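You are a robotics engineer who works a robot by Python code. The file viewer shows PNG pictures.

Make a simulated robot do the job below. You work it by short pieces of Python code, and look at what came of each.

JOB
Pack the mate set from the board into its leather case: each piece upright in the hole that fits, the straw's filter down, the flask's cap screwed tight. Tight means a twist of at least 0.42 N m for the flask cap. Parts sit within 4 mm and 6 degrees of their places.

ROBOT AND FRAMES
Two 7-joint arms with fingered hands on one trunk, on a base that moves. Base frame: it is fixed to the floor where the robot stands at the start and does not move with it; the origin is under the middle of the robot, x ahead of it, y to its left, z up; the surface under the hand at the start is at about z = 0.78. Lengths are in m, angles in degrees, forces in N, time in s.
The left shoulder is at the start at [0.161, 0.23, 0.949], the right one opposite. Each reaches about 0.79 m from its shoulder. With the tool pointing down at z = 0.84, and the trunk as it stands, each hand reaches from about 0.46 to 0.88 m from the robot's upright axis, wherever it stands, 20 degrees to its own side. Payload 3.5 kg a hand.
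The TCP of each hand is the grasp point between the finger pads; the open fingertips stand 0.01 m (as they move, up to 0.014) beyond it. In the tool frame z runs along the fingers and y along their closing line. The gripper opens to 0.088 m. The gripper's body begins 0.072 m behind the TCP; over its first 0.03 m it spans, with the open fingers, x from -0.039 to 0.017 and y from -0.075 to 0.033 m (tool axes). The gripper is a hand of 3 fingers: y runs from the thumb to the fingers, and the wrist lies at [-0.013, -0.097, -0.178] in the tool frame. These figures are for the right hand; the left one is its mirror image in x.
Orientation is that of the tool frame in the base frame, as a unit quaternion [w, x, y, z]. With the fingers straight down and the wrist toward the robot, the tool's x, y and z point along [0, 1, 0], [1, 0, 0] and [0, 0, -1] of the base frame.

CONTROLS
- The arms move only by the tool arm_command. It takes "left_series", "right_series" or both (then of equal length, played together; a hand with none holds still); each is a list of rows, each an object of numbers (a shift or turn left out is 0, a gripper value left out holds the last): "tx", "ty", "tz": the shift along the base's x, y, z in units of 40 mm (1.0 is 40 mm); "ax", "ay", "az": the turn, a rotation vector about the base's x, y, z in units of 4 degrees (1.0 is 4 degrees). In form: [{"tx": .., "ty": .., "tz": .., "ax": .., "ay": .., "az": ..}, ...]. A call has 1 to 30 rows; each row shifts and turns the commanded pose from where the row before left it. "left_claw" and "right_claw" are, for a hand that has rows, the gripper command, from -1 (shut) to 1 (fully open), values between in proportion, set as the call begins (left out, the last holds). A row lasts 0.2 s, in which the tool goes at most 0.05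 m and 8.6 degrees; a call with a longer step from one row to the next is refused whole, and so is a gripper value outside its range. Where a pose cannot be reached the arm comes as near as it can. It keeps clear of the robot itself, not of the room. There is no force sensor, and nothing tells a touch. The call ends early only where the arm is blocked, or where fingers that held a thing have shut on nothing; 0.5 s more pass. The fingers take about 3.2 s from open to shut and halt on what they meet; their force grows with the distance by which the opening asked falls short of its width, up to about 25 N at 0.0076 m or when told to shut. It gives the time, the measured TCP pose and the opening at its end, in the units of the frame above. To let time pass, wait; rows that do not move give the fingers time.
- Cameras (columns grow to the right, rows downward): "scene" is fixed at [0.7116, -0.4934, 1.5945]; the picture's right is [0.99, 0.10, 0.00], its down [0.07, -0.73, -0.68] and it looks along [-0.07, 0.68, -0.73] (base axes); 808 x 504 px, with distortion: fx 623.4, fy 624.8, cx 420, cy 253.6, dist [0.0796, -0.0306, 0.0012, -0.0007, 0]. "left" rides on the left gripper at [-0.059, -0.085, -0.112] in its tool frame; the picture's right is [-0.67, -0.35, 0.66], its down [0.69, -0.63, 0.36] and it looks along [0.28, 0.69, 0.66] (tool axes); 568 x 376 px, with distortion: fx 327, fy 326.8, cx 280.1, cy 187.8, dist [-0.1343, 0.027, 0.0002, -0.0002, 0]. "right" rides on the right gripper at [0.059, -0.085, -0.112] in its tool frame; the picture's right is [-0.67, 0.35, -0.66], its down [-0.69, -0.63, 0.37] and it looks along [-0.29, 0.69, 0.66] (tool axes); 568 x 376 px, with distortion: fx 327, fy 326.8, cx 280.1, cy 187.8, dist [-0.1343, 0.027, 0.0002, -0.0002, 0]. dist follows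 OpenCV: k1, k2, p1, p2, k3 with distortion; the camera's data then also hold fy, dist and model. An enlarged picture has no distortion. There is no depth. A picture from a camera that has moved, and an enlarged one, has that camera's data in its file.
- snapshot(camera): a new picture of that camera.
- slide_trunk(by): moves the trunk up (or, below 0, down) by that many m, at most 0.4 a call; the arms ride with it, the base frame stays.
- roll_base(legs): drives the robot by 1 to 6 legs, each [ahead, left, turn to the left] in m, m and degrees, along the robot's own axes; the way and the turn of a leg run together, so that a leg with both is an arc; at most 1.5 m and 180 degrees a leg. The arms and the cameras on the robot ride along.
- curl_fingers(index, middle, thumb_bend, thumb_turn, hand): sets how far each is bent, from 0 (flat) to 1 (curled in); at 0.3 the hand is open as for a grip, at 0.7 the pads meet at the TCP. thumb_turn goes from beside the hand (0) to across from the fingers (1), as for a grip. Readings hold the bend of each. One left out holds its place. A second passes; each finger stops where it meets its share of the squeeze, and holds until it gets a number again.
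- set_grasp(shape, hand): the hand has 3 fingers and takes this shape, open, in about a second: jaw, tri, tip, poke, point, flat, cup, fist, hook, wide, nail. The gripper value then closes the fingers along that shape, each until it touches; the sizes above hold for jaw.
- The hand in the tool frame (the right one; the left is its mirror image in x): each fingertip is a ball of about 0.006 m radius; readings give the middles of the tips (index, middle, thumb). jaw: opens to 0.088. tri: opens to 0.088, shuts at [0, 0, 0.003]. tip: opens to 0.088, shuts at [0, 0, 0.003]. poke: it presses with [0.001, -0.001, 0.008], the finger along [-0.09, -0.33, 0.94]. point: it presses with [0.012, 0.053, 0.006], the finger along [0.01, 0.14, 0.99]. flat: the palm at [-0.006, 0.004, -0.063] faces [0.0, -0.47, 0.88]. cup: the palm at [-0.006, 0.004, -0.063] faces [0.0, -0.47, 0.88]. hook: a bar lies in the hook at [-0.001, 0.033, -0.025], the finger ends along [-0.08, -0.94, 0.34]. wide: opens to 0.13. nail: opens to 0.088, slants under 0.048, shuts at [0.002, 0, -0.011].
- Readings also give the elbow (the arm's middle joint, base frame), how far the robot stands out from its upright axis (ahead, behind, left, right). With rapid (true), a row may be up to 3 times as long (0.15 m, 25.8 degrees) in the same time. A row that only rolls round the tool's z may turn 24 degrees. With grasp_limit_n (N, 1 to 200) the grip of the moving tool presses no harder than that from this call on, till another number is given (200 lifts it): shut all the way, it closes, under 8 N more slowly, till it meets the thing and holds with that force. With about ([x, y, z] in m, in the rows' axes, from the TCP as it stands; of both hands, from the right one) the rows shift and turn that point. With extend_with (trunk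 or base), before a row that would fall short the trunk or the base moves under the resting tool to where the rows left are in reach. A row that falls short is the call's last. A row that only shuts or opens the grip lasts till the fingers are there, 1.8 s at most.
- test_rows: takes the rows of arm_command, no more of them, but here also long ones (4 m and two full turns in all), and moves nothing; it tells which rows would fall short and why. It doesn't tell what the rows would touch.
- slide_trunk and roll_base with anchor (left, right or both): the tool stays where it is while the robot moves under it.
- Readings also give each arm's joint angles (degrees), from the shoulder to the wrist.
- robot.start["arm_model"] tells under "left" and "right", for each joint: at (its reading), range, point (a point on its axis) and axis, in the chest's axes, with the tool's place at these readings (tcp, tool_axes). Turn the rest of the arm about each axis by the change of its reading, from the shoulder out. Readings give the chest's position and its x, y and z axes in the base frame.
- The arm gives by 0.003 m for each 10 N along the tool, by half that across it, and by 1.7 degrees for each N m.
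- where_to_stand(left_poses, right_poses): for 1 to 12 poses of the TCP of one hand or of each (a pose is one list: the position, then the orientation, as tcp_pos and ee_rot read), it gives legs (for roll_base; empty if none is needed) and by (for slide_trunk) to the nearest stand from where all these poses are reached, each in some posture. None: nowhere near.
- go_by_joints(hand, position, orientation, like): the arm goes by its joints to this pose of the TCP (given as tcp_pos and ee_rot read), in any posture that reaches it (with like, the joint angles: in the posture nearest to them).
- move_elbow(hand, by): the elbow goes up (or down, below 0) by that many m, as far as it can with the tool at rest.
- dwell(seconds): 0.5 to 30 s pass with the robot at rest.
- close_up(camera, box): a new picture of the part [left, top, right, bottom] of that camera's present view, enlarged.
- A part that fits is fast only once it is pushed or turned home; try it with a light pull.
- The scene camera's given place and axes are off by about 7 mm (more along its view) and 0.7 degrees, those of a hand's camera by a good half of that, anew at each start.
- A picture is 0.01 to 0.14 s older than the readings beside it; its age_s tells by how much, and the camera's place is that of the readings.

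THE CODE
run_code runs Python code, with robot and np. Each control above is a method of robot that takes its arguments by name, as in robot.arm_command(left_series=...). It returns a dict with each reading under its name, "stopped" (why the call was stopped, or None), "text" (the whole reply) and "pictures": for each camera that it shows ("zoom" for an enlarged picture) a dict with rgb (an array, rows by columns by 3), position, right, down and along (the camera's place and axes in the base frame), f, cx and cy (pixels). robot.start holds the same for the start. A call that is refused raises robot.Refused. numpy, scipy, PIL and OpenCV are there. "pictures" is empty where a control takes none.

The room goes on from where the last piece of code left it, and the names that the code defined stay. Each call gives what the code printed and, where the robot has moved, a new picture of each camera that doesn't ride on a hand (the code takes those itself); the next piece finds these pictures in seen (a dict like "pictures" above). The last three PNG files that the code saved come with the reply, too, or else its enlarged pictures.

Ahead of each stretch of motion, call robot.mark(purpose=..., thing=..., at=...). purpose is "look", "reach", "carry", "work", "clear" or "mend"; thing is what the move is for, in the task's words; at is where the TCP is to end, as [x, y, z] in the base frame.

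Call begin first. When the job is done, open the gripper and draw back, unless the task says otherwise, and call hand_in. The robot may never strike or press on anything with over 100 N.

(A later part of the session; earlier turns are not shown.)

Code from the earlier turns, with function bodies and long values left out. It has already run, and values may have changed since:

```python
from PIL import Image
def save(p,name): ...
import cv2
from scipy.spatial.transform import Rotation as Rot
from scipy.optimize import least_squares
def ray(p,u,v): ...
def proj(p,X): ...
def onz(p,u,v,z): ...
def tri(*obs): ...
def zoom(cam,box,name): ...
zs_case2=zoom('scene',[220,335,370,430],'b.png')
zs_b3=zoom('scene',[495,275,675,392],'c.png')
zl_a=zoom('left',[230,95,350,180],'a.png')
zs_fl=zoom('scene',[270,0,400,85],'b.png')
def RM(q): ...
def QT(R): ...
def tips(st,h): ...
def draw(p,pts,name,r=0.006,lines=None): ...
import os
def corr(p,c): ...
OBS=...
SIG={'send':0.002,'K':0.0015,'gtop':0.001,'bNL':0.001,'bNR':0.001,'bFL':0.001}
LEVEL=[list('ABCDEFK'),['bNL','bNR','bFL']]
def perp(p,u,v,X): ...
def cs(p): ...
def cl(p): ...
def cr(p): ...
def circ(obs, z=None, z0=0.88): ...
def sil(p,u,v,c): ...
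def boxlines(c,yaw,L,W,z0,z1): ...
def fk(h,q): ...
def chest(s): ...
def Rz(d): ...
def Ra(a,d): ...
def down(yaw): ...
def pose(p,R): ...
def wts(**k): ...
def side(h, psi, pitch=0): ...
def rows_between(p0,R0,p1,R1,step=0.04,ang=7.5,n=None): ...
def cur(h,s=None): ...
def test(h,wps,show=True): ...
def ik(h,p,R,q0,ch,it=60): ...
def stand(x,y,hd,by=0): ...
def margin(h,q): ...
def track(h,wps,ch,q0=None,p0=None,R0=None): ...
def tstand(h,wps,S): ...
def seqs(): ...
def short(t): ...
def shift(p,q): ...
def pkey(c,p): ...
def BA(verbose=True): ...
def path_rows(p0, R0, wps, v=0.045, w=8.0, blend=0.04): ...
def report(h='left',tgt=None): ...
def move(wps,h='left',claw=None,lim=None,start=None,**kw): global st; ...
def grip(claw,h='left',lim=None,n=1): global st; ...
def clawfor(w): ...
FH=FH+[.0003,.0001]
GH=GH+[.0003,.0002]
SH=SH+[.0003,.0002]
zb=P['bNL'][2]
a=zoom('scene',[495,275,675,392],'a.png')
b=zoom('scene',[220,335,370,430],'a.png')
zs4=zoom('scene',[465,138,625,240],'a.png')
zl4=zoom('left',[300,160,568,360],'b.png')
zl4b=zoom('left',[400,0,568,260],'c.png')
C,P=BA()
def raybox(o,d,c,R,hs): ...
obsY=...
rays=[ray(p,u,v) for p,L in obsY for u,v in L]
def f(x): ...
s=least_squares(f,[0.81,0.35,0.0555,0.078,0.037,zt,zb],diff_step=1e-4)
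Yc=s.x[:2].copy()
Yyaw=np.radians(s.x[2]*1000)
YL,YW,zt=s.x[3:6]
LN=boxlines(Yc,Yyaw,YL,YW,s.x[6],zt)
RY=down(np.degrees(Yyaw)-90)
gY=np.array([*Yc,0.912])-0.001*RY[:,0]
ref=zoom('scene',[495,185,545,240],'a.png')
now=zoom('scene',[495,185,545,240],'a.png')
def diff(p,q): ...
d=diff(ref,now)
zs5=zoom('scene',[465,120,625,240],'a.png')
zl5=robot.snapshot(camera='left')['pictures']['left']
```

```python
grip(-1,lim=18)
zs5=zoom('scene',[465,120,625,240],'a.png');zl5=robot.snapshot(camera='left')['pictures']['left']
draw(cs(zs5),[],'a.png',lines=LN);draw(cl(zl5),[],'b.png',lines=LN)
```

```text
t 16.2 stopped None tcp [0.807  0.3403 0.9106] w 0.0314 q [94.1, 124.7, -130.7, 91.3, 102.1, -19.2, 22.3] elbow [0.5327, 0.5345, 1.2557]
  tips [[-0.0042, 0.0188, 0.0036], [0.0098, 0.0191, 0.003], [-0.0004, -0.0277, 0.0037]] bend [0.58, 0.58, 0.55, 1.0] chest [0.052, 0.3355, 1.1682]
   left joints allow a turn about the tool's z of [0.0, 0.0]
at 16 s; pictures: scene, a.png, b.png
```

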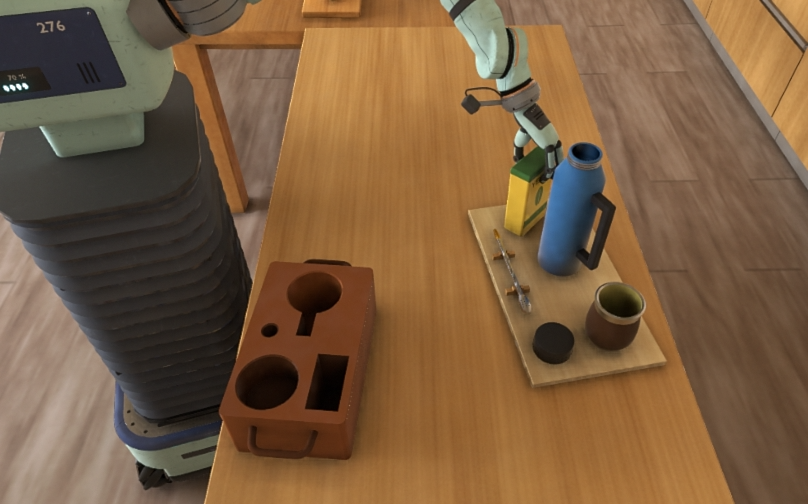

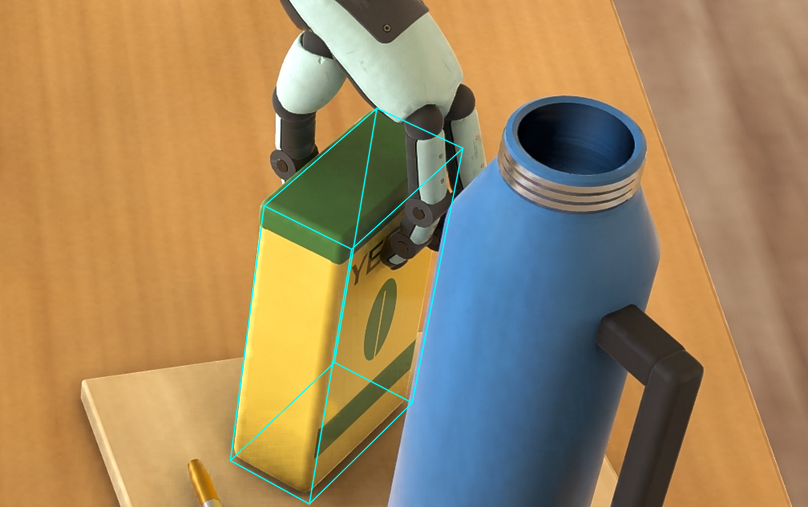

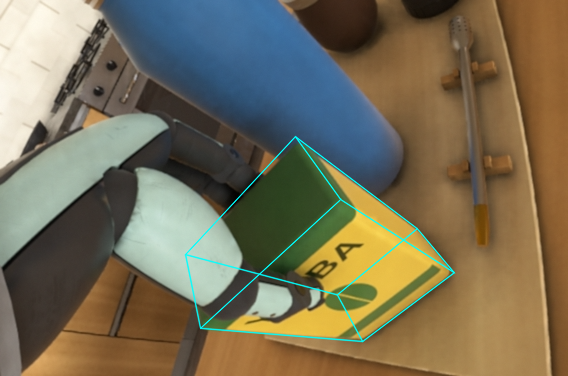

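```python
YH=np.mean([P[k][:2] for k in 'ABCD'],0);zc=P['A'][2];zb=P['bNL'][2]
v=(P['A']+P['B']-P['C']-P['D']);Cyaw=np.degrees(np.arctan2(v[1],v[0]))-90;print(YH,Cyaw)
p,R=cur('left');Rt=down(Cyaw)
tg=np.array([*YH,1.018])+0.004*Rt[:,1]-0.001*Rt[:,0]
robot.mark(purpose='carry',thing='yerba pack',at=[float(tg[0]),float(tg[1]),0.909])
move([(p+[0,0,0.05],R,0.025),([0.70,0.24,1.035],down(-25)),([0.555,-0.03,1.04],down(-3)),(tg,Rt,0.03)],v=0.04)
zs6=zoom('scene',[240,255,420,420],'a.png');zl6=zoom('left',[270,120,568,376],'b.png')
```

```text
[ 0.5353 -0.0775] 0.8582783165046806
t 20.7 stopped None tcp [ 0.5407 -0.0791  1.0186] w 0.0302 q [99.7, 60.0, -90.8, 89.2, 109.9, -117.3, 156.8] elbow [0.5374, 0.2044, 1.248]
  err mm [ 1.3 -0.7  0.6] deg [-0.24  0.08 -0.21]
  tips [[-0.0042, 0.0188, 0.0036], [0.0098, 0.0191, 0.003], [-0.0004, -0.0277, 0.0037]] bend [0.58, 0.58, 0.55, 1.0] chest [0.0518, 0.3337, 1.1678]
   left joints allow a turn about the tool's z of [180.0, -40.0]
at 21 s; pictures: scene, a.png, b.png
```

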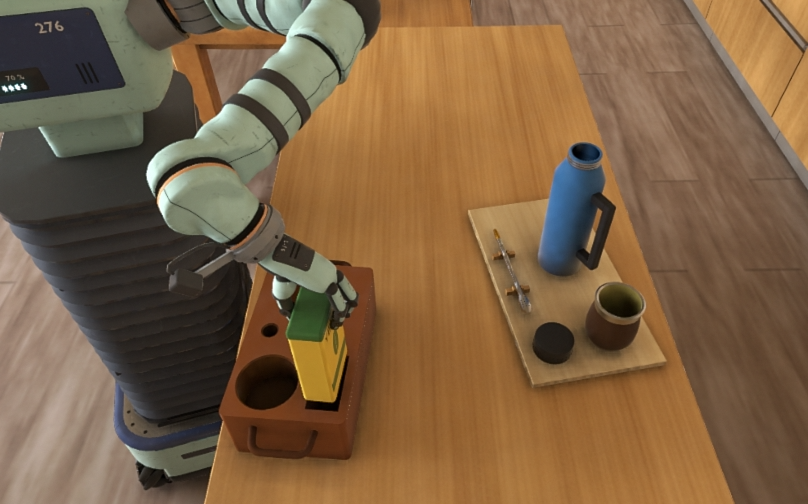

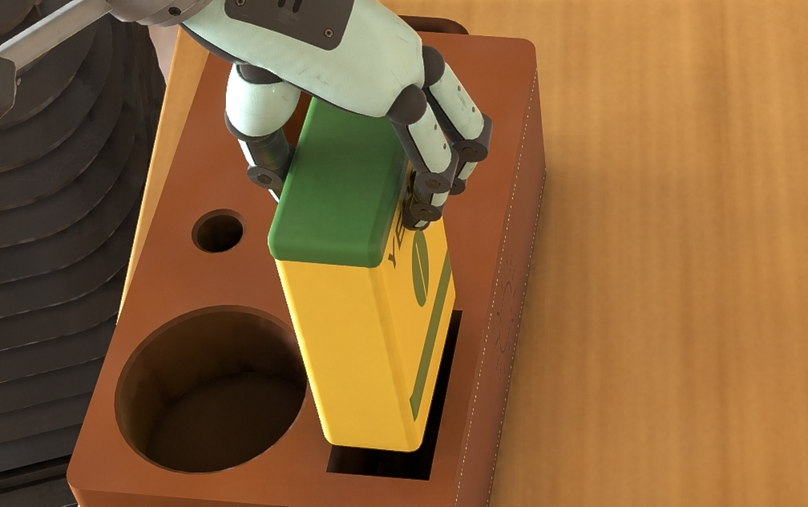

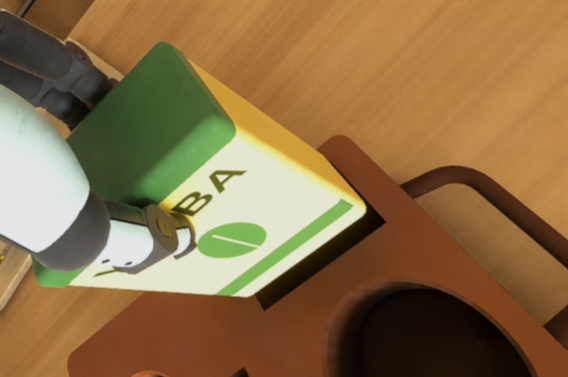

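```python
from scipy.ndimage import map_coordinates
from scipy.spatial import ConvexHull
def sph(n=150):
    i=np.arange(n)+.5;z=1-2*i/n;a=np.pi*(1+5**.5)*i;return np.stack([np.sqrt(1-z*z)*np.cos(a),np.sqrt(1-z*z)*np.sin(a),z],1)
def rbox(c,size,r):
    h=np.array(size)/2-r
    return np.vstack([np.array(c)+h*[a,b,d]+r*sph() for a in(1,-1) for b in(1,-1) for d in(1,-1)])
def lathe(prof,n=72):
    a=np.linspace(0,2*np.pi,n,endpoint=False);return np.vstack([np.stack([r*np.cos(a),r*np.sin(a),np.full(n,z)],1) for r,z in prof])
def pj(p,X):
    if p.get('dist') is not None: return proj(p,X)
    X=X-p['position'];z=X@p['along'];return np.stack([p['cx']+p['f']*(X@p['right'])/z,p['cy']+p['f']*(X@p['down'])/z],1)
def sdist(hs,E): return np.min([ (E@h.equations[:,:2].T+h.equations[:,2]).max(1) for h in hs],0)
def outline(p,parts,t,R,step=8):
    hs=[ConvexHull(pj(p,X@R.T+t)) for X in parts];E=[];N=[]
    for h in hs:
        V=h.points[h.vertices];V=np.vstack([V,V[:1]]);L=np.concatenate([[0],np.cumsum(np.linalg.norm(np.diff(V,axis=0),axis=1))])
        for s in np.arange(0,L[-1],step):
            i=min(np.searchsorted(L,s,'right')-1,len(V)-2);d=(V[i+1]-V[i])/(L[i+1]-L[i]+1e-9);E.append(V[i]+d*(s-L[i]));N.append([d[1],-d[0]])
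    E,N=np.array(E),np.array(N);H,W=p['rgb'].shape[:2]
    k=(sdist(hs,E)>-0.3)&(E[:,0]>2)&(E[:,0]<W-3)&(E[:,1]>2)&(E[:,1]<H-3)
    return E[k],N[k]
def snap(p,E,N,w,excl=()):
    k=np.ones(len(E),bool)
    for b in excl: k&=~((E[:,0]>b[0])&(E[:,0]<b[2])&(E[:,1]>b[1])&(E[:,1]<b[3]))
    E,N=E[k],N[k]
    im=cv2.GaussianBlur(np.sqrt(np.array(p['rgb']).astype('float32')+8)*16,(0,0),0.8);s=np.arange(-w,w+.01,.25)
    Q=E[:,None]+s[None,:,None]*N[:,None]
    v=np.stack([map_coordinates(im[...,c],[Q[...,1],Q[...,0]],order=3,mode='nearest') for c in range(3)],-1)
    g=np.linalg.norm(np.gradient(v,0.25,axis=1),axis=2);j=(g*np.exp(-.5*(s/w/1.2)**2)).argmax(1);i=np.arange(len(E))
    ok=(g[i,j]>3)&(j>0)&(j<len(s)-1)
    return Q[i,j][ok]
def fitpose(parts,t,R,views,ws=(12,6,3),prior=(0.01,0.01,0.005,0.1,0.1,0.1),manual=None,names='abc',lines=None):
    t0,R0=np.array(t,float),R;x=np.zeros(6);T=lambda x:(t0+x[:3],Rot.from_rotvec(x[3:]).as_matrix()@R0)
    for w in ([None] if manual else [])+list(ws):
        Es=[np.array(m,float) for m in manual] if w is None else [snap(p,*outline(p,parts,*T(x)),w,ex) for p,ex in views]
        def f(x):
            t,R=T(x)
            return np.concatenate([sdist([ConvexHull(pj(p,X@R.T+t)) for X in parts],E) for (p,ex),E in zip(views,Es) if len(E)]+[x/np.array(prior)])
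        s=least_squares(f,x,loss='soft_l1' if (w is None or w>6) else 'cauchy',f_scale=1.0,x_scale=[.001]*3+[.01]*3,max_nfev=15);x=s.x
    t,R=T(x)
    for (p,ex),E,n in zip(views,Es,names):
        draw(p,[],n+'.png',lines=lines);im=np.array(Image.open(n+'.png'))
        for e in outline(p,parts,t,R,3)[0]: im[int(round(e[1])),int(round(e[0]))]=(255,0,255)
        for e in E: cv2.circle(im,(int(round(e[0])),int(round(e[1]))),1,(0,0,255),-1)
        Image.fromarray(im).save(n+'.png')
    print('fit',t,'rot',np.degrees(Rot.from_matrix(R).as_rotvec()).round(2),'axis',R[:,2],'n',[len(E) for E in Es],'med px',np.median(np.abs(s.fun)).round(2))
    return t,R
def align(p,pairs):
    # small turn of a hand picture so that known case points match
    def f(x):
        q=corr(p,x);return np.concatenate([perp(q,u,v,np.array(X))/0.0002 for X,u,v in pairs]+[x/np.array([.0007]*3+[np.radians(.15)]*3)])
    s=least_squares(f,np.zeros(6),x_scale=.001);print('align',s.x[:3],np.degrees(s.x[3:]),'before mm',[round(float(1000*np.linalg.norm(perp(p,u,v,np.array(X)))),1) for X,u,v in pairs]);return corr(p,s.x)
YP=[rbox([0,0,0.070],[0.039,0.079,0.140],0.004),rbox([0,0,0.1345],[0.0404,0.0804,0.015],0.003)]
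fitpose(YP,[*Yc,zb],Rz(np.degrees(Yyaw)-90),[(cs(zs4),[(395,290,460,410)]),(cl(zl4),[])],ws=(5,3))
l6=align(cl(zl6),[(P['D'],386,221),(P['A'],265,311)])
hole=[[P[k] for k in 'ABCDA']]
tY,RYo=fitpose(YP,[*YH,0.903],Rz(Cyaw),[(cs(zs6),[(270,60,500,190),(400,60,500,230)]),(l6,[(0,70,120,275)])],ws=(4,3),lines=hole,
  manual=[[(272,232),(290,310),(320,420),(370,448),(435,385),(452,315),(449,260)],[(130,78),(150,54),(180,51),(250,110),(340,175),(330,240),(270,283),(200,293),(100,288)]])
```

```text
fit [0.8063 0.3436 0.795 ] rot [  0.82   0.19 -34.37] axis [-0.001  -0.0145  0.9999] n [119, 115] med px 0.62
align [-0.0001  0.0003  0.    ] [0.0827 0.0219 0.2196] before mm [0.7, 0.7]
fit [ 0.5366 -0.0799  0.9044] rot [-0.64 -0.89 -0.34] axis [-0.0155  0.0112  0.9998] n [72, 87] med px 0.6
at 21 s; pictures: a.png, b.png
```

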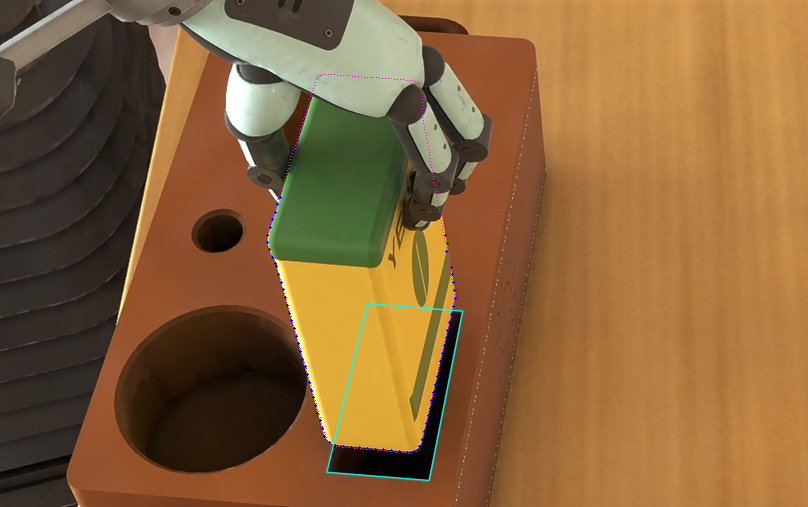

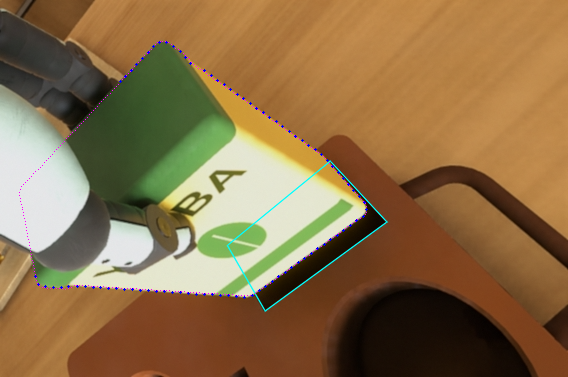

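```python
def hand_for(t,R,t_new,R_new,h='left'):
    p,Rh=cur(h);D=R_new@R.T;return np.array(t_new)+D@(p-t),D@Rh
tp,tR=hand_for(tY,RYo,[*YH,zc+0.004],Rz(Cyaw))
move([(tp,tR,0.01)])
zs6=zoom('scene',[255,300,400,420],'a.png');zl6=zoom('left',[270,120,568,376],'b.png')
tY,RYo=fitpose(YP,[*YH,zc+0.004],Rz(Cyaw),[(cs(zs6),[(200,0,600,80),(400,0,600,150)]),(cl(zl6),[(0,70,120,275)])],ws=(10,5,3),lines=hole)
```

```text
t 21.9 stopped None tcp [ 0.5403 -0.0768  1.0032] w 0.0302 q [98.4, 59.2, -91.4, 88.4, 109.9, -116.5, 157.7] elbow [0.5332, 0.2016, 1.2418]
  err mm [-1.   1.1 -0.4] deg [ 0.02 -0.24  0.25]
  tips [[-0.0042, 0.0188, 0.0036], [0.0098, 0.0191, 0.003], [-0.0004, -0.0277, 0.0037]] bend [0.58, 0.58, 0.55, 1.0] chest [0.0518, 0.3339, 1.1678]
   left joints allow a turn about the tool's z of [190.0, -40.0]
fit [ 0.5354 -0.0762  0.8893] rot [-0.23 -0.25  0.73] axis [-0.0044  0.004   1.    ] n [98, 86] med px 0.75
at 22 s; pictures: scene, a.png, b.png
```

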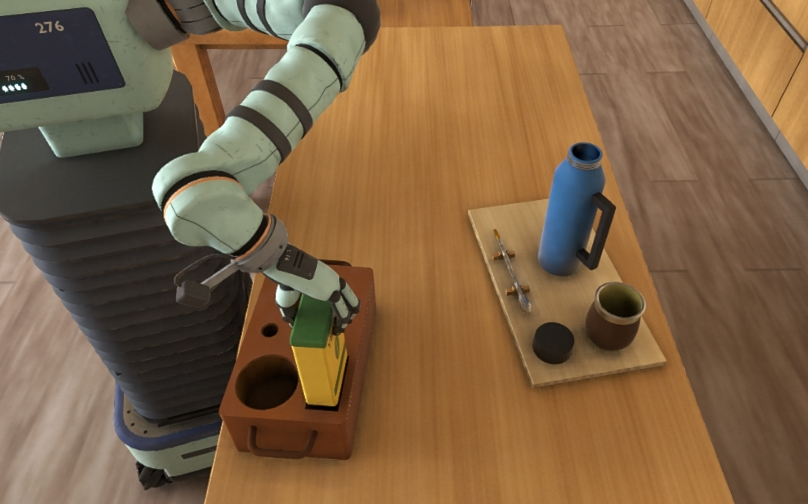

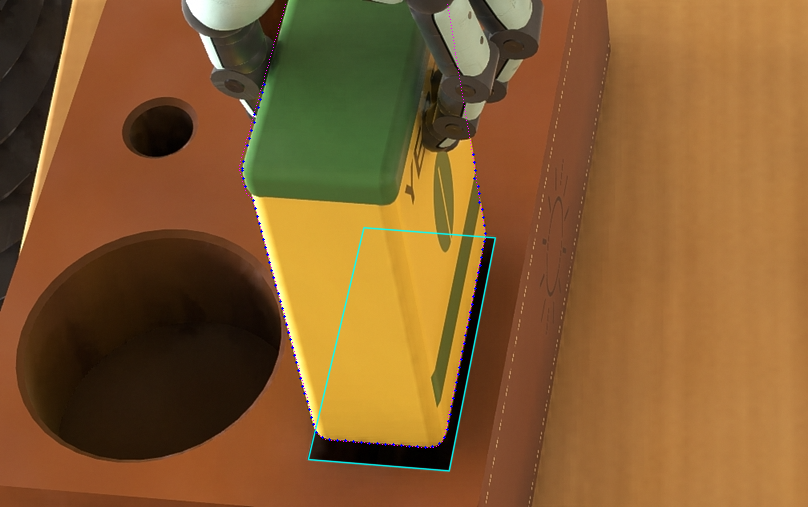

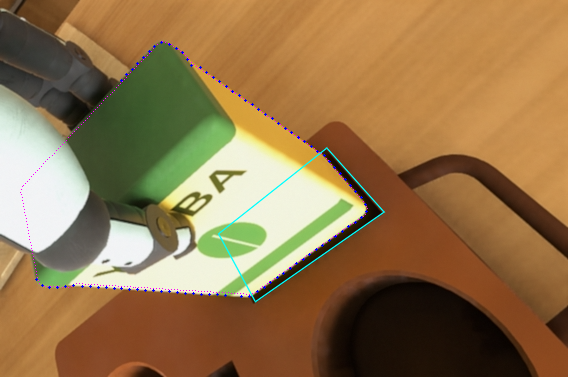

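```python
p,R=cur('left')
move([(p+[0,-0.001,-0.003],R,0.006),(p+[0,-0.001,-0.016],R,0.006)])
zs6=zoom('scene',[255,300,400,420],'a.png');zl6=zoom('left',[270,120,568,376],'b.png')
draw(cs(zs6),[],'a.png',lines=hole);draw(cl(zl6),[],'b.png',lines=hole)
```

```text
t 23.1 stopped None tcp [ 0.5406 -0.0791  0.9875] w 0.0302 q [96.7, 58.4, -91.6, 87.9, 107.8, -114.9, 157.6] elbow [0.5342, 0.2002, 1.2338]
  err mm [ 0.3 -1.3  0.3] deg [0. 0. 0.]
  tips [[-0.0042, 0.0188, 0.0036], [0.0098, 0.0191, 0.003], [-0.0004, -0.0277, 0.0037]] bend [0.58, 0.58, 0.55, 1.0] chest [0.0518, 0.3338, 1.1678]
   left joints allow a turn about the tool's z of [190.0, -40.0]
at 23 s; pictures: scene, a.png, b.png
```

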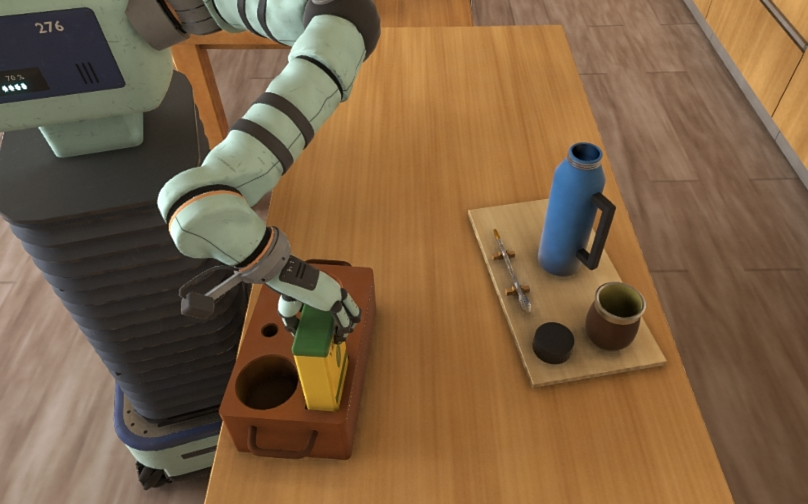

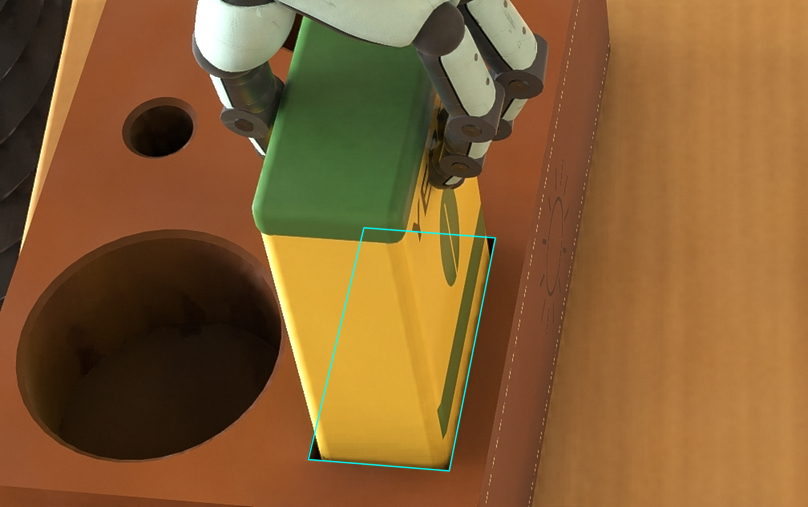

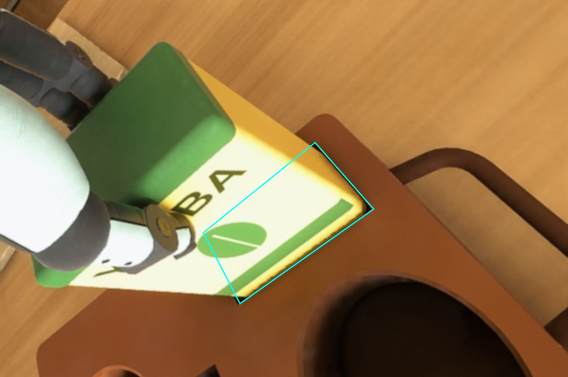

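```python
p,R=cur('left')
move([([p[0],p[1]+0.001,0.917],R,0.018),([p[0],p[1]+0.001,0.9065],R,0.006)])
zs6=zoom('scene',[255,300,400,420],'a.png');zl6=zoom('left',[270,120,568,376],'b.png')
tY,RYo=fitpose(YP,[*YH,0.7932],Rz(Cyaw),[(cs(zs6),[(200,0,600,250),(400,0,600,360),(0,450,808,507)]),(cl(zl6),[(0,70,120,275),(215,0,568,377)])],ws=(6,4,3),lines=hole,prior=(.002,.002,.005,.01,.01,.02))
```

```text
t 25.2 stopped None tcp [ 0.5402 -0.0755  0.908 ] w 0.0302 q [88.3, 54.4, -92.7, 85.5, 97.8, -106.9, 157.9] elbow [0.53, 0.1898, 1.189]
  err mm [-0.4  2.6  1.5] deg [ 0.   -0.16 -0.  ]
  tips [[-0.0042, 0.0188, 0.0036], [0.0098, 0.0191, 0.003], [-0.0004, -0.0277, 0.0037]] bend [0.58, 0.58, 0.55, 1.0] chest [0.0517, 0.3337, 1.1678]
   left joints allow a turn about the tool's z of [90.0, -50.0]
fit [ 0.534  -0.0762  0.7925] rot [-0.32  0.63  1.17] axis [0.011  0.0057 0.9999] n [35, 33] med px 0.54
at 25 s; pictures: scene, a.png, b.png
```

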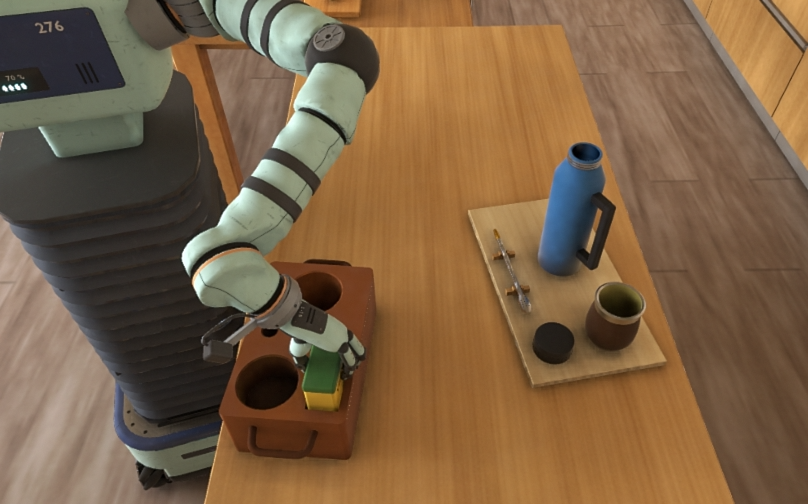

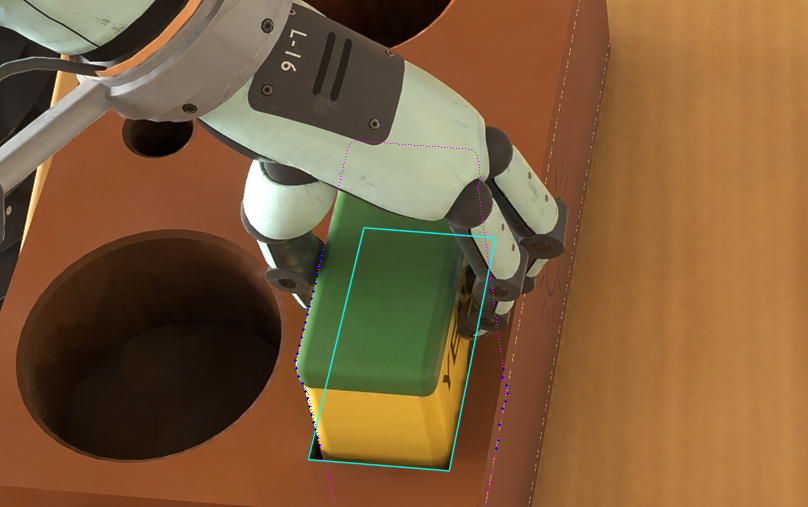

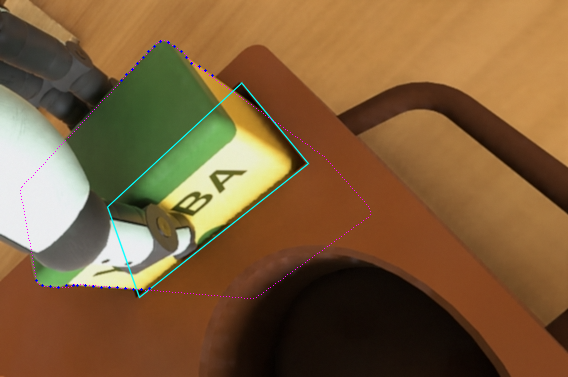

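```python
p,R=cur('left')
robot.mark(purpose='clear',thing='yerba pack',at=(p+[0,0,0.07]).tolist())
grip(clawfor(0.064))
move([(p+[-0.002,0,0.07],R,0.03)],claw=1.0)
a=zoom('scene',[220,335,370,430],'a.png');draw(cs(a),[],'a.png',lines=hole);os.remove('b.png')
def tst(wps):
    t=test('left',wps,False).get('left hand would fall short');return 'ok' if not t else short(str(t).split('; no clear')[0].split('; another')[0][:110])
Gc=P['gtop'][:2]+[0.0003,-0.0002]
for psi in (-25,-35,-45):
    print(psi,[(pit,tst([([*Gc,.92],side('left',psi,pit)),([*Gc+[0.005,0],.86],side('left',psi,pit))])) for pit in (55,65,75,85)])
for psi in (-35,-45,-55,-150,-170):
    print('place',psi,[(pit,tst([([0.8,0.1,.95],side('left',-35,pit)),([*GH,.98],side('left',psi,pit)),([*GH,.895],side('left',psi,pit))])) for pit in (55,65,75)])
# finger joints of the open left hand, from the first scene picture
p0,R0=cur('left',robot.start)
for n,(u,v),x in [('iMCP',(435,133),-0.012),('iPIP',(503,283),-0.009),('iDIP',(542,360),-0.006),('tIP',(173,312),0),('tMCP',(198,215),0),('tCMC',(215,68),0)]:
    o,d=ray(cs(zs_fl),u,v);o=R0.T@(o-p0);d=R0.T@d;print(n,o+d*(x-o[0])/d[0])
```

```text
t 26.5 stopped None tcp [ 0.5399 -0.0756  0.9082] w 0.0656 q [88.4, 54.3, -92.7, 85.3, 97.9, -106.9, 157.8] elbow [0.5321, 0.1869, 1.1885]
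  tips [[-0.0044, 0.0382, 0.004], [0.009, 0.0379, 0.0029], [0.0, -0.0389, 0.0024]] bend [0.41, 0.42, 0.4, 0.99] chest [0.0516, 0.334, 1.1678]
   left joints allow a turn about the tool's z of [90.0, -50.0]
t 28.0 stopped None tcp [ 0.5397 -0.0759  0.9774] w 0.086 q [95.7, 58.1, -91.9, 88.3, 106.6, -113.9, 158.1] elbow [0.5351, 0.1996, 1.231]
  err mm [ 1.5 -0.4 -0.6] deg [-0.    0.16  0.  ]
  tips [[-0.0047, 0.0488, 0.0022], [0.009, 0.0504, 0.0034], [0.0, -0.0498, 0.0012]] bend [0.3, 0.3, 0.32, 0.97] chest [0.0516, 0.3341, 1.1678]
   left joints allow a turn about the tool's z of [190.0, -40.0]
-25 [(55, 'row 1: is stretched; 0.01 m and 2.0; the last pose is in reach with the tru'), (65, 'row 1: is stretched; 0.044 m and 7.0; the last pose is in reach with the tr'), (75, 'row 1: is stretched; 0.08 m and 12.0; the last pose is in reach with the tr'), (85, 'row 1: is stretched; 0.116 m and 17.0')]
-35 [(55, 'row 2: is stretched; 0.025 m and 0.0; the last pose is in reach with the trunk'), (65, 'row 1: is stretched; 0.018 m and 2.0; the last pose is in reach with the tr'), (75, 'row 1: is stretched; 0.057 m and 7.0; the last pose is in reach with the tr'), (85, 'row 1: is stretched; 0.097 m and 12.0')]
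-45 [(55, 'ok'), (65, 'row 2: is stretched; 0.05 m and 0.0; the last pose is in reach with the trunk '), (75, 'row 1: is stretched; 0.036 m and 4.0; the last pose is in reach with the tr'), (85, 'row 1: is stretched; 0.077 m and 8.0; the last pose is in reach with the tr')]
place -35 [(55, 'row 1: joint 3, 7 at its end; 0.175 m and 36.0'), (65, 'row 1: joint 3, 7 at its end; 0.1 m and 19.0'), (75, 'row 2: joint 3, 7 at its end; 0.336 m and 0.0')]
place -45 [(55, 'row 1: joint 3, 7 at its end; 0.175 m and 36.0'), (65, 'row 1: joint 3, 7 at its end; 0.1 m and 19.0'), (75, 'row 2: joint 3, 7 at its end; 0.33 m and 9.0')]
place -55 [(55, 'row 1: joint 3, 7 at its end; 0.175 m and 36.0'), (65, 'row 1: joint 3, 7 at its end; 0.1 m and 19.0'), (75, 'row 2: joint 3, 7 at its end; 0.326 m and 17.0')]
place -150 [(55, 'row 1: joint 3, 7 at its end; 0.175 m and 36.0'), (65, 'row 1: joint 3, 7 at its end; 0.1 m and 19.0'), (75, 'ok')]
place -170 [(55, 'row 1: joint 3, 7 at its end; 0.175 m and 36.0'), (65, 'row 1: joint 3, 7 at its end; 0.1 m and 19.0'), (75, 'ok')]
iMCP [-0.012   0.0249 -0.0742]
iPIP [-0.009   0.0368 -0.0362]
iDIP [-0.006   0.0439 -0.015 ]
tIP [ 0.     -0.0468 -0.0193]
tMCP [ 0.     -0.0369 -0.0448]
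tCMC [ 0.     -0.0277 -0.0812]
at 28 s; pictures: scene, a.png
```

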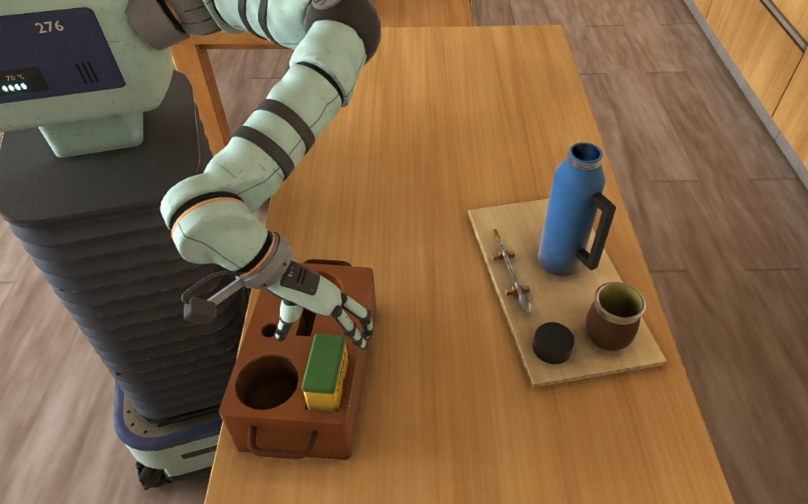

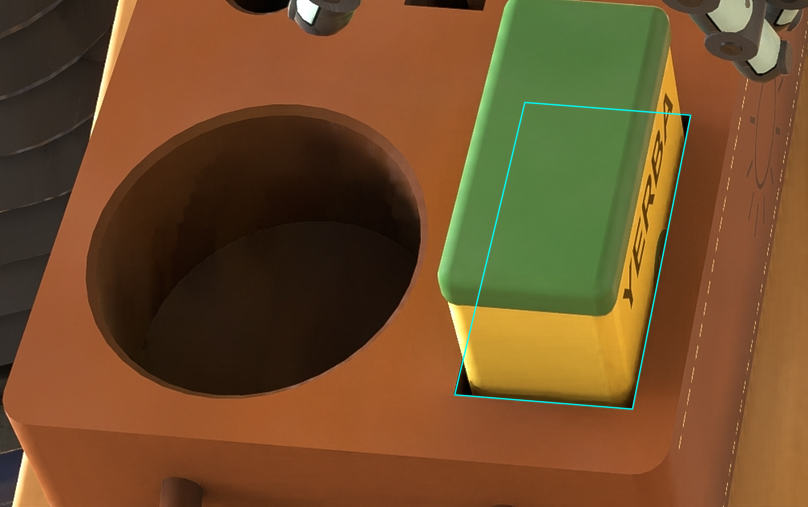

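```python
def chain(pts,n=5):
    out=[]
    for a,b in zip(pts[:-1],pts[1:]): out+=[np.array(a)+(np.array(b)-np.array(a))*k/n for k in range(n+1)]
    return out
def handS(w=0.088):
    t=w/2+0.006;k=(0.05-t)
    S=chain([(-.012,.025,-.074,.011),(-.009,.037-.1*k,-.036,.009),(-.006,.044-.5*k,-.015,.008),(-.005,t,.001,.0065)])
    S+=chain([(.013,.025,-.078,.011),(.011,.038-.1*k,-.037,.009),(.010,.045-.5*k,-.015,.008),(.0095,t,.001,.0065)])
    S+=chain([(0,-.028,-.075,.016),(0,-.037+.3*k,-.045,.011),(0,-.047+.6*k,-.019,.009),(0,-t,0,.007)])
    for x in(-.004,.01,.024): S+=chain([(x,.015,-.083,.015),(x,-.04,-.115,.018)])
    S+=chain([(.013,-.062,-.13,.038),(.013,-.097,-.178,.045)])+chain([(-.02,-.07,-.125,.01),(-.062,-.09,-.118,.018)])
    return np.array(S)
def dcyl(Q,c,r,z0,z1):
    a=np.hypot(Q[:,0]-c[0],Q[:,1]-c[1])-r;b=np.maximum(Q[:,2]-z1,z0-Q[:,2]);return np.hypot(np.maximum(a,0),np.maximum(b,0))+np.minimum(np.maximum(a,b),0)
def dbox(Q,c,yaw,size):
    q=np.abs((Q-c)@Rz(yaw))-np.array(size)/2;return np.linalg.norm(np.maximum(q,0),axis=1)+np.minimum(q.max(1),0)
def dflask(Q,c,yaw,z0):
    d=np.array([np.cos(np.radians(yaw)),np.sin(np.radians(yaw))])
    return np.min([dcyl(Q,c,.038,z0,z0+.205),dcyl(Q,c,.03,z0,z0+.245),dbox(Q,np.array([*(c+d*.058),z0+.121]),yaw,[.042,.016,.134])],0)
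def clear(p,R,fn,w=0.088):
    S=handS(w);return round(float((fn(S[:,:3]@R.T+np.array(p))-S[:,3]).min()),4)
Fc=P['ftop'][:2].copy();GH=GH+[-.0003,0];FH=FH+[-.0003,-.0002];SH=SH+[-.0003,-.0001]
dY=lambda Q:dbox(Q,np.array([*YH,.865]),Cyaw,[.042,.082,.142])
def gpos(c,psi,z): return np.array([c[0]+.007*np.cos(np.radians(psi)),c[1]+.007*np.sin(np.radians(psi)),z])
for psi in (-40,-47,-55,-62):
    print(psi,[(pit,clear(gpos(Gc,psi,.867),side('left',psi,pit),lambda Q:dflask(Q,Fc,-56.6,zb)),tst([([.72,0,1.0],down(0)),(gpos(Gc,psi,.92),side('left',psi,pit)),(gpos(Gc,psi,.865),side('left',psi,pit))])[:36]) for pit in (45,50,55,60)])
for psi in (-75,-90,-105,-120,-150):
    print('place',psi,[(pit,clear(gpos(GH,psi,.9025),side('left',psi,pit),dY,.082),tst([([.72,0,1.0],down(0)),(gpos(Gc,-50,.92),side('left',-50,pit)),([.7,-.03,1.06],side('left',-85,pit)),([*GH,1.05],side('left',psi,pit)),([*GH,.895],side('left',psi,pit))])[:40]) for pit in (50,55)])
```

```text
-40 [(45, 0.0164, 'ok'), (50, 0.0176, 'ok'), (55, 0.0193, 'row 3: is stretched; 0.009 m and 0.0'), (60, 0.0217, 'row 3: is stretched; 0.052 m and 0.0')]
-47 [(45, 0.0093, 'ok'), (50, 0.0114, 'ok'), (55, 0.0142, 'ok'), (60, 0.0178, 'row 3: is stretched; 0.01 m and 0.0;')]
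-55 [(45, 0.0036, 'ok'), (50, 0.007, 'ok'), (55, 0.0111, 'ok'), (60, 0.0158, 'ok')]
-62 [(45, 0.0016, 'ok'), (50, 0.0052, 'ok'), (55, 0.0096, 'ok'), (60, 0.0146, 'ok')]
place -75 [(50, 0.0028, 'ok'), (55, 0.0027, 'row 4: joint 6, 7 at its end; 0.08 m and')]
place -90 [(50, 0.0042, 'ok'), (55, 0.0041, 'ok')]
place -105 [(50, 0.005, 'ok'), (55, 0.0051, 'ok')]
place -120 [(50, 0.0012, 'ok'), (55, 0.0032, 'ok')]
place -150 [(50, -0.0016, 'ok'), (55, 0.0033, 'ok')]
at 28 s; pictures: scene
```

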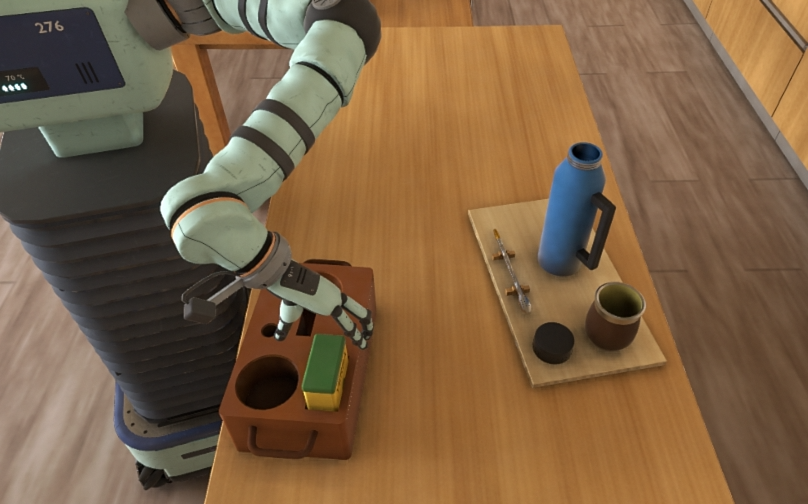

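```python
PSI=-54;RG=side('left',PSI,60);gG=gpos(Gc,PSI,.867)
wp=[([.72,-0.02,1.0],down(5)),(gG+[-0.015,-0.015,0.085],RG),(gG+[0,0,0.045],RG,0.025)]
rows,poses=path_rows(*cur('left'),wp)
print(min(clear(p,R,lambda Q:dflask(Q,Fc,-56.6,zb)) for p,R in poses),min(clear(p,R,dY) for p,R in poses),tst([w[:2] for w in wp]+[(gG,RG),(gG+[0,0,.04],RG),([.7,-.03,1.06],side('left',-85,60)),([*GH,1.05],side('left',-105,60)),([*GH,.895],side('left',-105,60))]))
robot.mark(purpose='reach',thing='mate gourd',at=gG.tolist())
move(wp,claw=1.0)
GP=[lathe([(0.025,0),(0.032,0.005),(0.0358,0.012),(0.0377,0.022),(0.038,0.035),(0.0379,0.048),(0.036,0.061),(0.0338,0.075)]),lathe([(0.0365,0.079),(0.0365,0.090),(0.0345,0.092)])]
zs7=zoom('scene',[545,255,690,365],'a.png');zl7=zoom('left',[200,120,568,376],'b.png')
tG,RGo=fitpose(GP,[*Gc,zb],np.eye(3),[(cs(zs7),[]),(cl(zl7),[])],ws=(8,5,3),prior=(.01,.01,.003,.01,.01,.001))
```

```text
0.0159 0.0386 ok
t 31.7 stopped None tcp [0.9342 0.0927 0.9107] w 0.086 q [67.0, 70.4, -83.8, 36.8, 78.6, -54.5, 131.0] elbow [0.5826, 0.2915, 1.1452]
  err mm [-0.1  0.1 -1.3] deg [ 0.6   0.16 -0.18]
  tips [[-0.0047, 0.0488, 0.0022], [0.009, 0.0504, 0.0034], [0.0, -0.0498, 0.0012]] bend [0.3, 0.3, 0.32, 0.97] chest [0.0525, 0.3345, 1.1682]
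   left joints allow a turn about the tool's z of [90.0, -10.0]
fit [0.9318 0.1031 0.7917] rot [ 0.71 -0.63  0.  ] axis [-0.011  -0.0124  0.9999] n [97, 65] med px 0.86
at 32 s; pictures: scene, a.png, b.png
```

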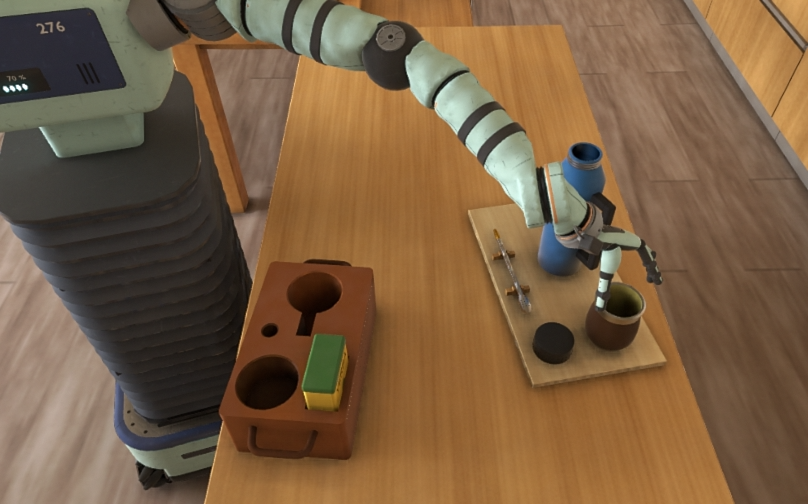

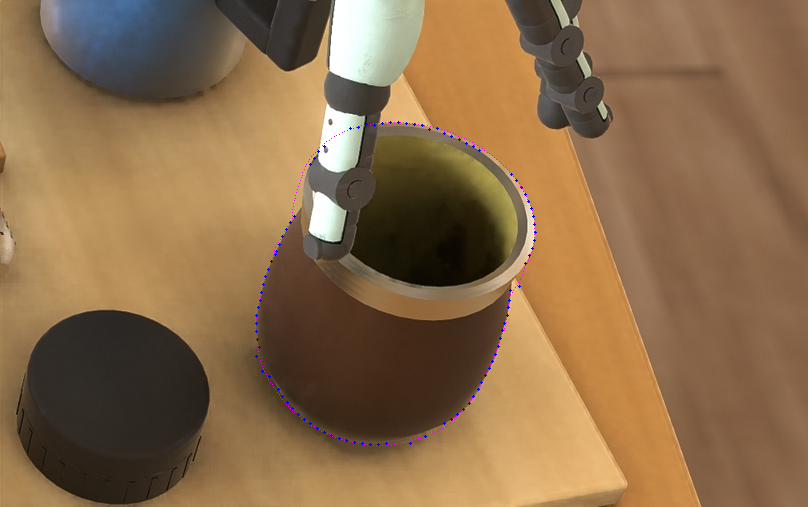

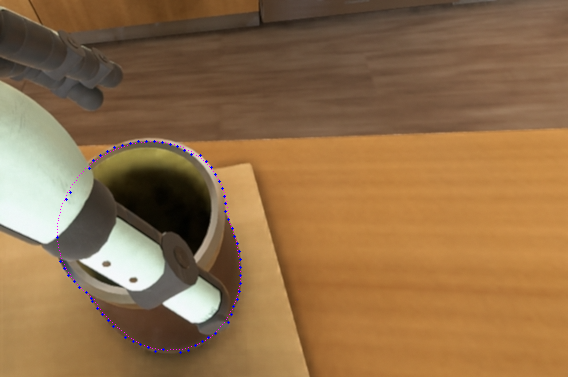

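```python
def show(p,parts,t,R,name,lines=None):
    draw(p,[],name,lines=lines);im=np.array(Image.open(name))
    for e in outline(p,parts,np.array(t),R,5)[0]: im[int(round(e[1])),int(round(e[0]))]=(0,255,255)
    Image.fromarray(im).save(name)
print(proj(cl(zl7),P['bNR']))
show(cs(zs7),GP,[*Gc,zb],np.eye(3),'a.png');show(cl(zl7),GP,[*Gc,zb],np.eye(3),'b.png')
```

```text
[[254.6207 163.5415]]
at 32 s; pictures: a.png, b.png
```

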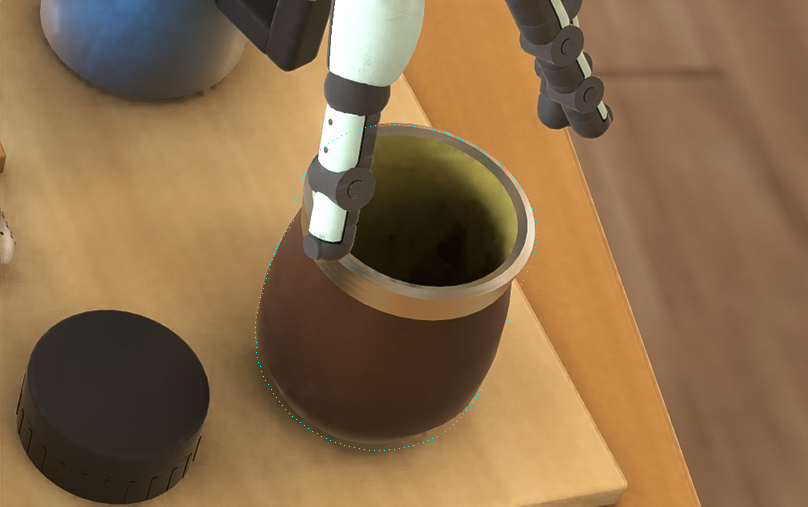

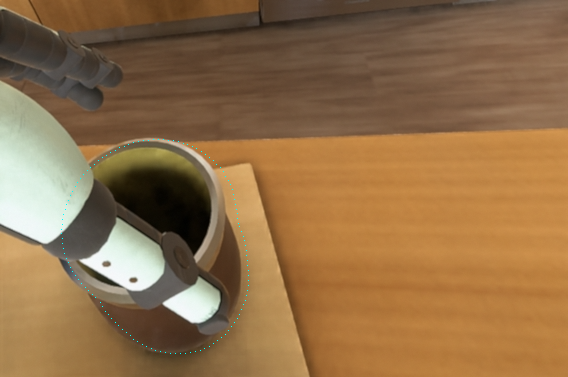

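```python
off=-0.002*np.array(zl7['right']);off[2]=0;print(off)
move([(gG+off+[0,0,0.03],RG,0.015),(gG+off,RG,0.015)])
zs7=zoom('scene',[545,255,690,365],'a.png');zl7=zoom('left',[150,110,480,376],'b.png')
show(cl(zl7),GP,np.array([*Gc,zb])+off,np.eye(3),'b.png')
```

```text
[-0.0005  0.0019  0.    ]
t 33.0 stopped None tcp [0.9343 0.0941 0.8673] w 0.086 q [62.9, 63.9, -82.8, 27.9, 77.7, -48.3, 128.9] elbow [0.5705, 0.2725, 1.1108]
  err mm [ 0.5 -0.4  0.3] deg [-0.32 -0.16  0.11]
  tips [[-0.0047, 0.0488, 0.0022], [0.009, 0.0504, 0.0034], [0.0, -0.0498, 0.0012]] bend [0.3, 0.3, 0.32, 0.97] chest [0.0525, 0.3343, 1.1681]
   left joints allow a turn about the tool's z of [50.0, 0.0]
at 33 s; pictures: scene, a.png, b.png
```

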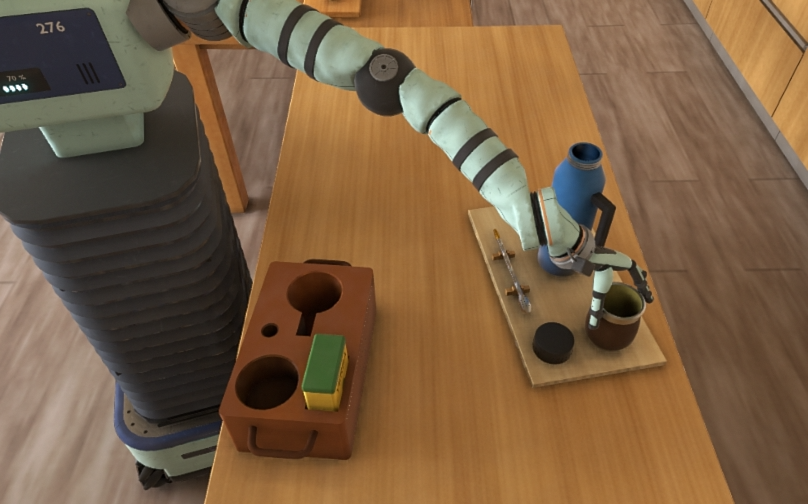

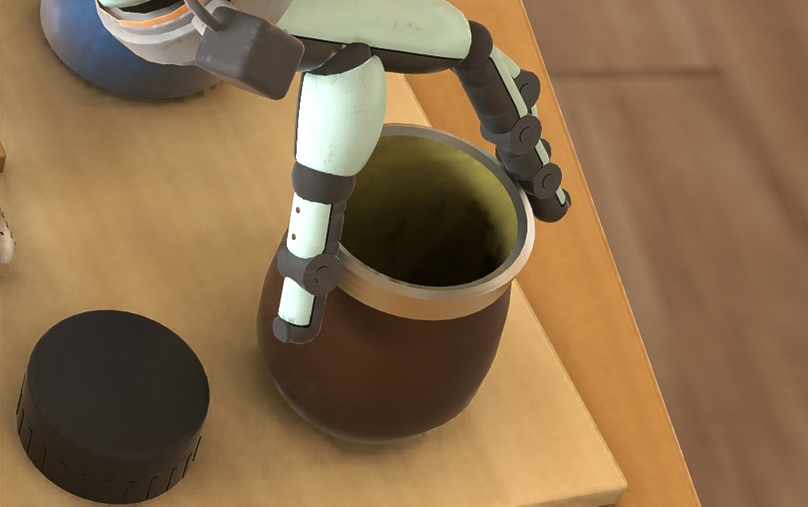

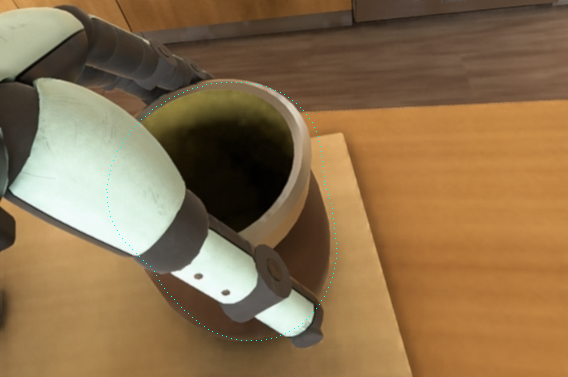

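```python
grip(-1,lim=15)
zs8=zoom('scene',[545,255,690,365],'a.png');zl8=zoom('left',[150,110,480,376],'b.png')
```

```text
t 34.9 stopped None tcp [0.9332 0.0936 0.8675] w 0.0698 q [63.0, 63.9, -82.9, 27.9, 77.6, -48.4, 129.0] elbow [0.5705, 0.2725, 1.1108]
  tips [[-0.0058, 0.0358, 0.0036], [0.0088, 0.0369, 0.0026], [0.0008, -0.0385, 0.0046]] bend [0.42, 0.42, 0.37, 0.99] chest [0.0523, 0.3344, 1.1682]
   left joints allow a turn about the tool's z of [50.0, 0.0]
at 35 s; pictures: scene, a.png, b.png
```

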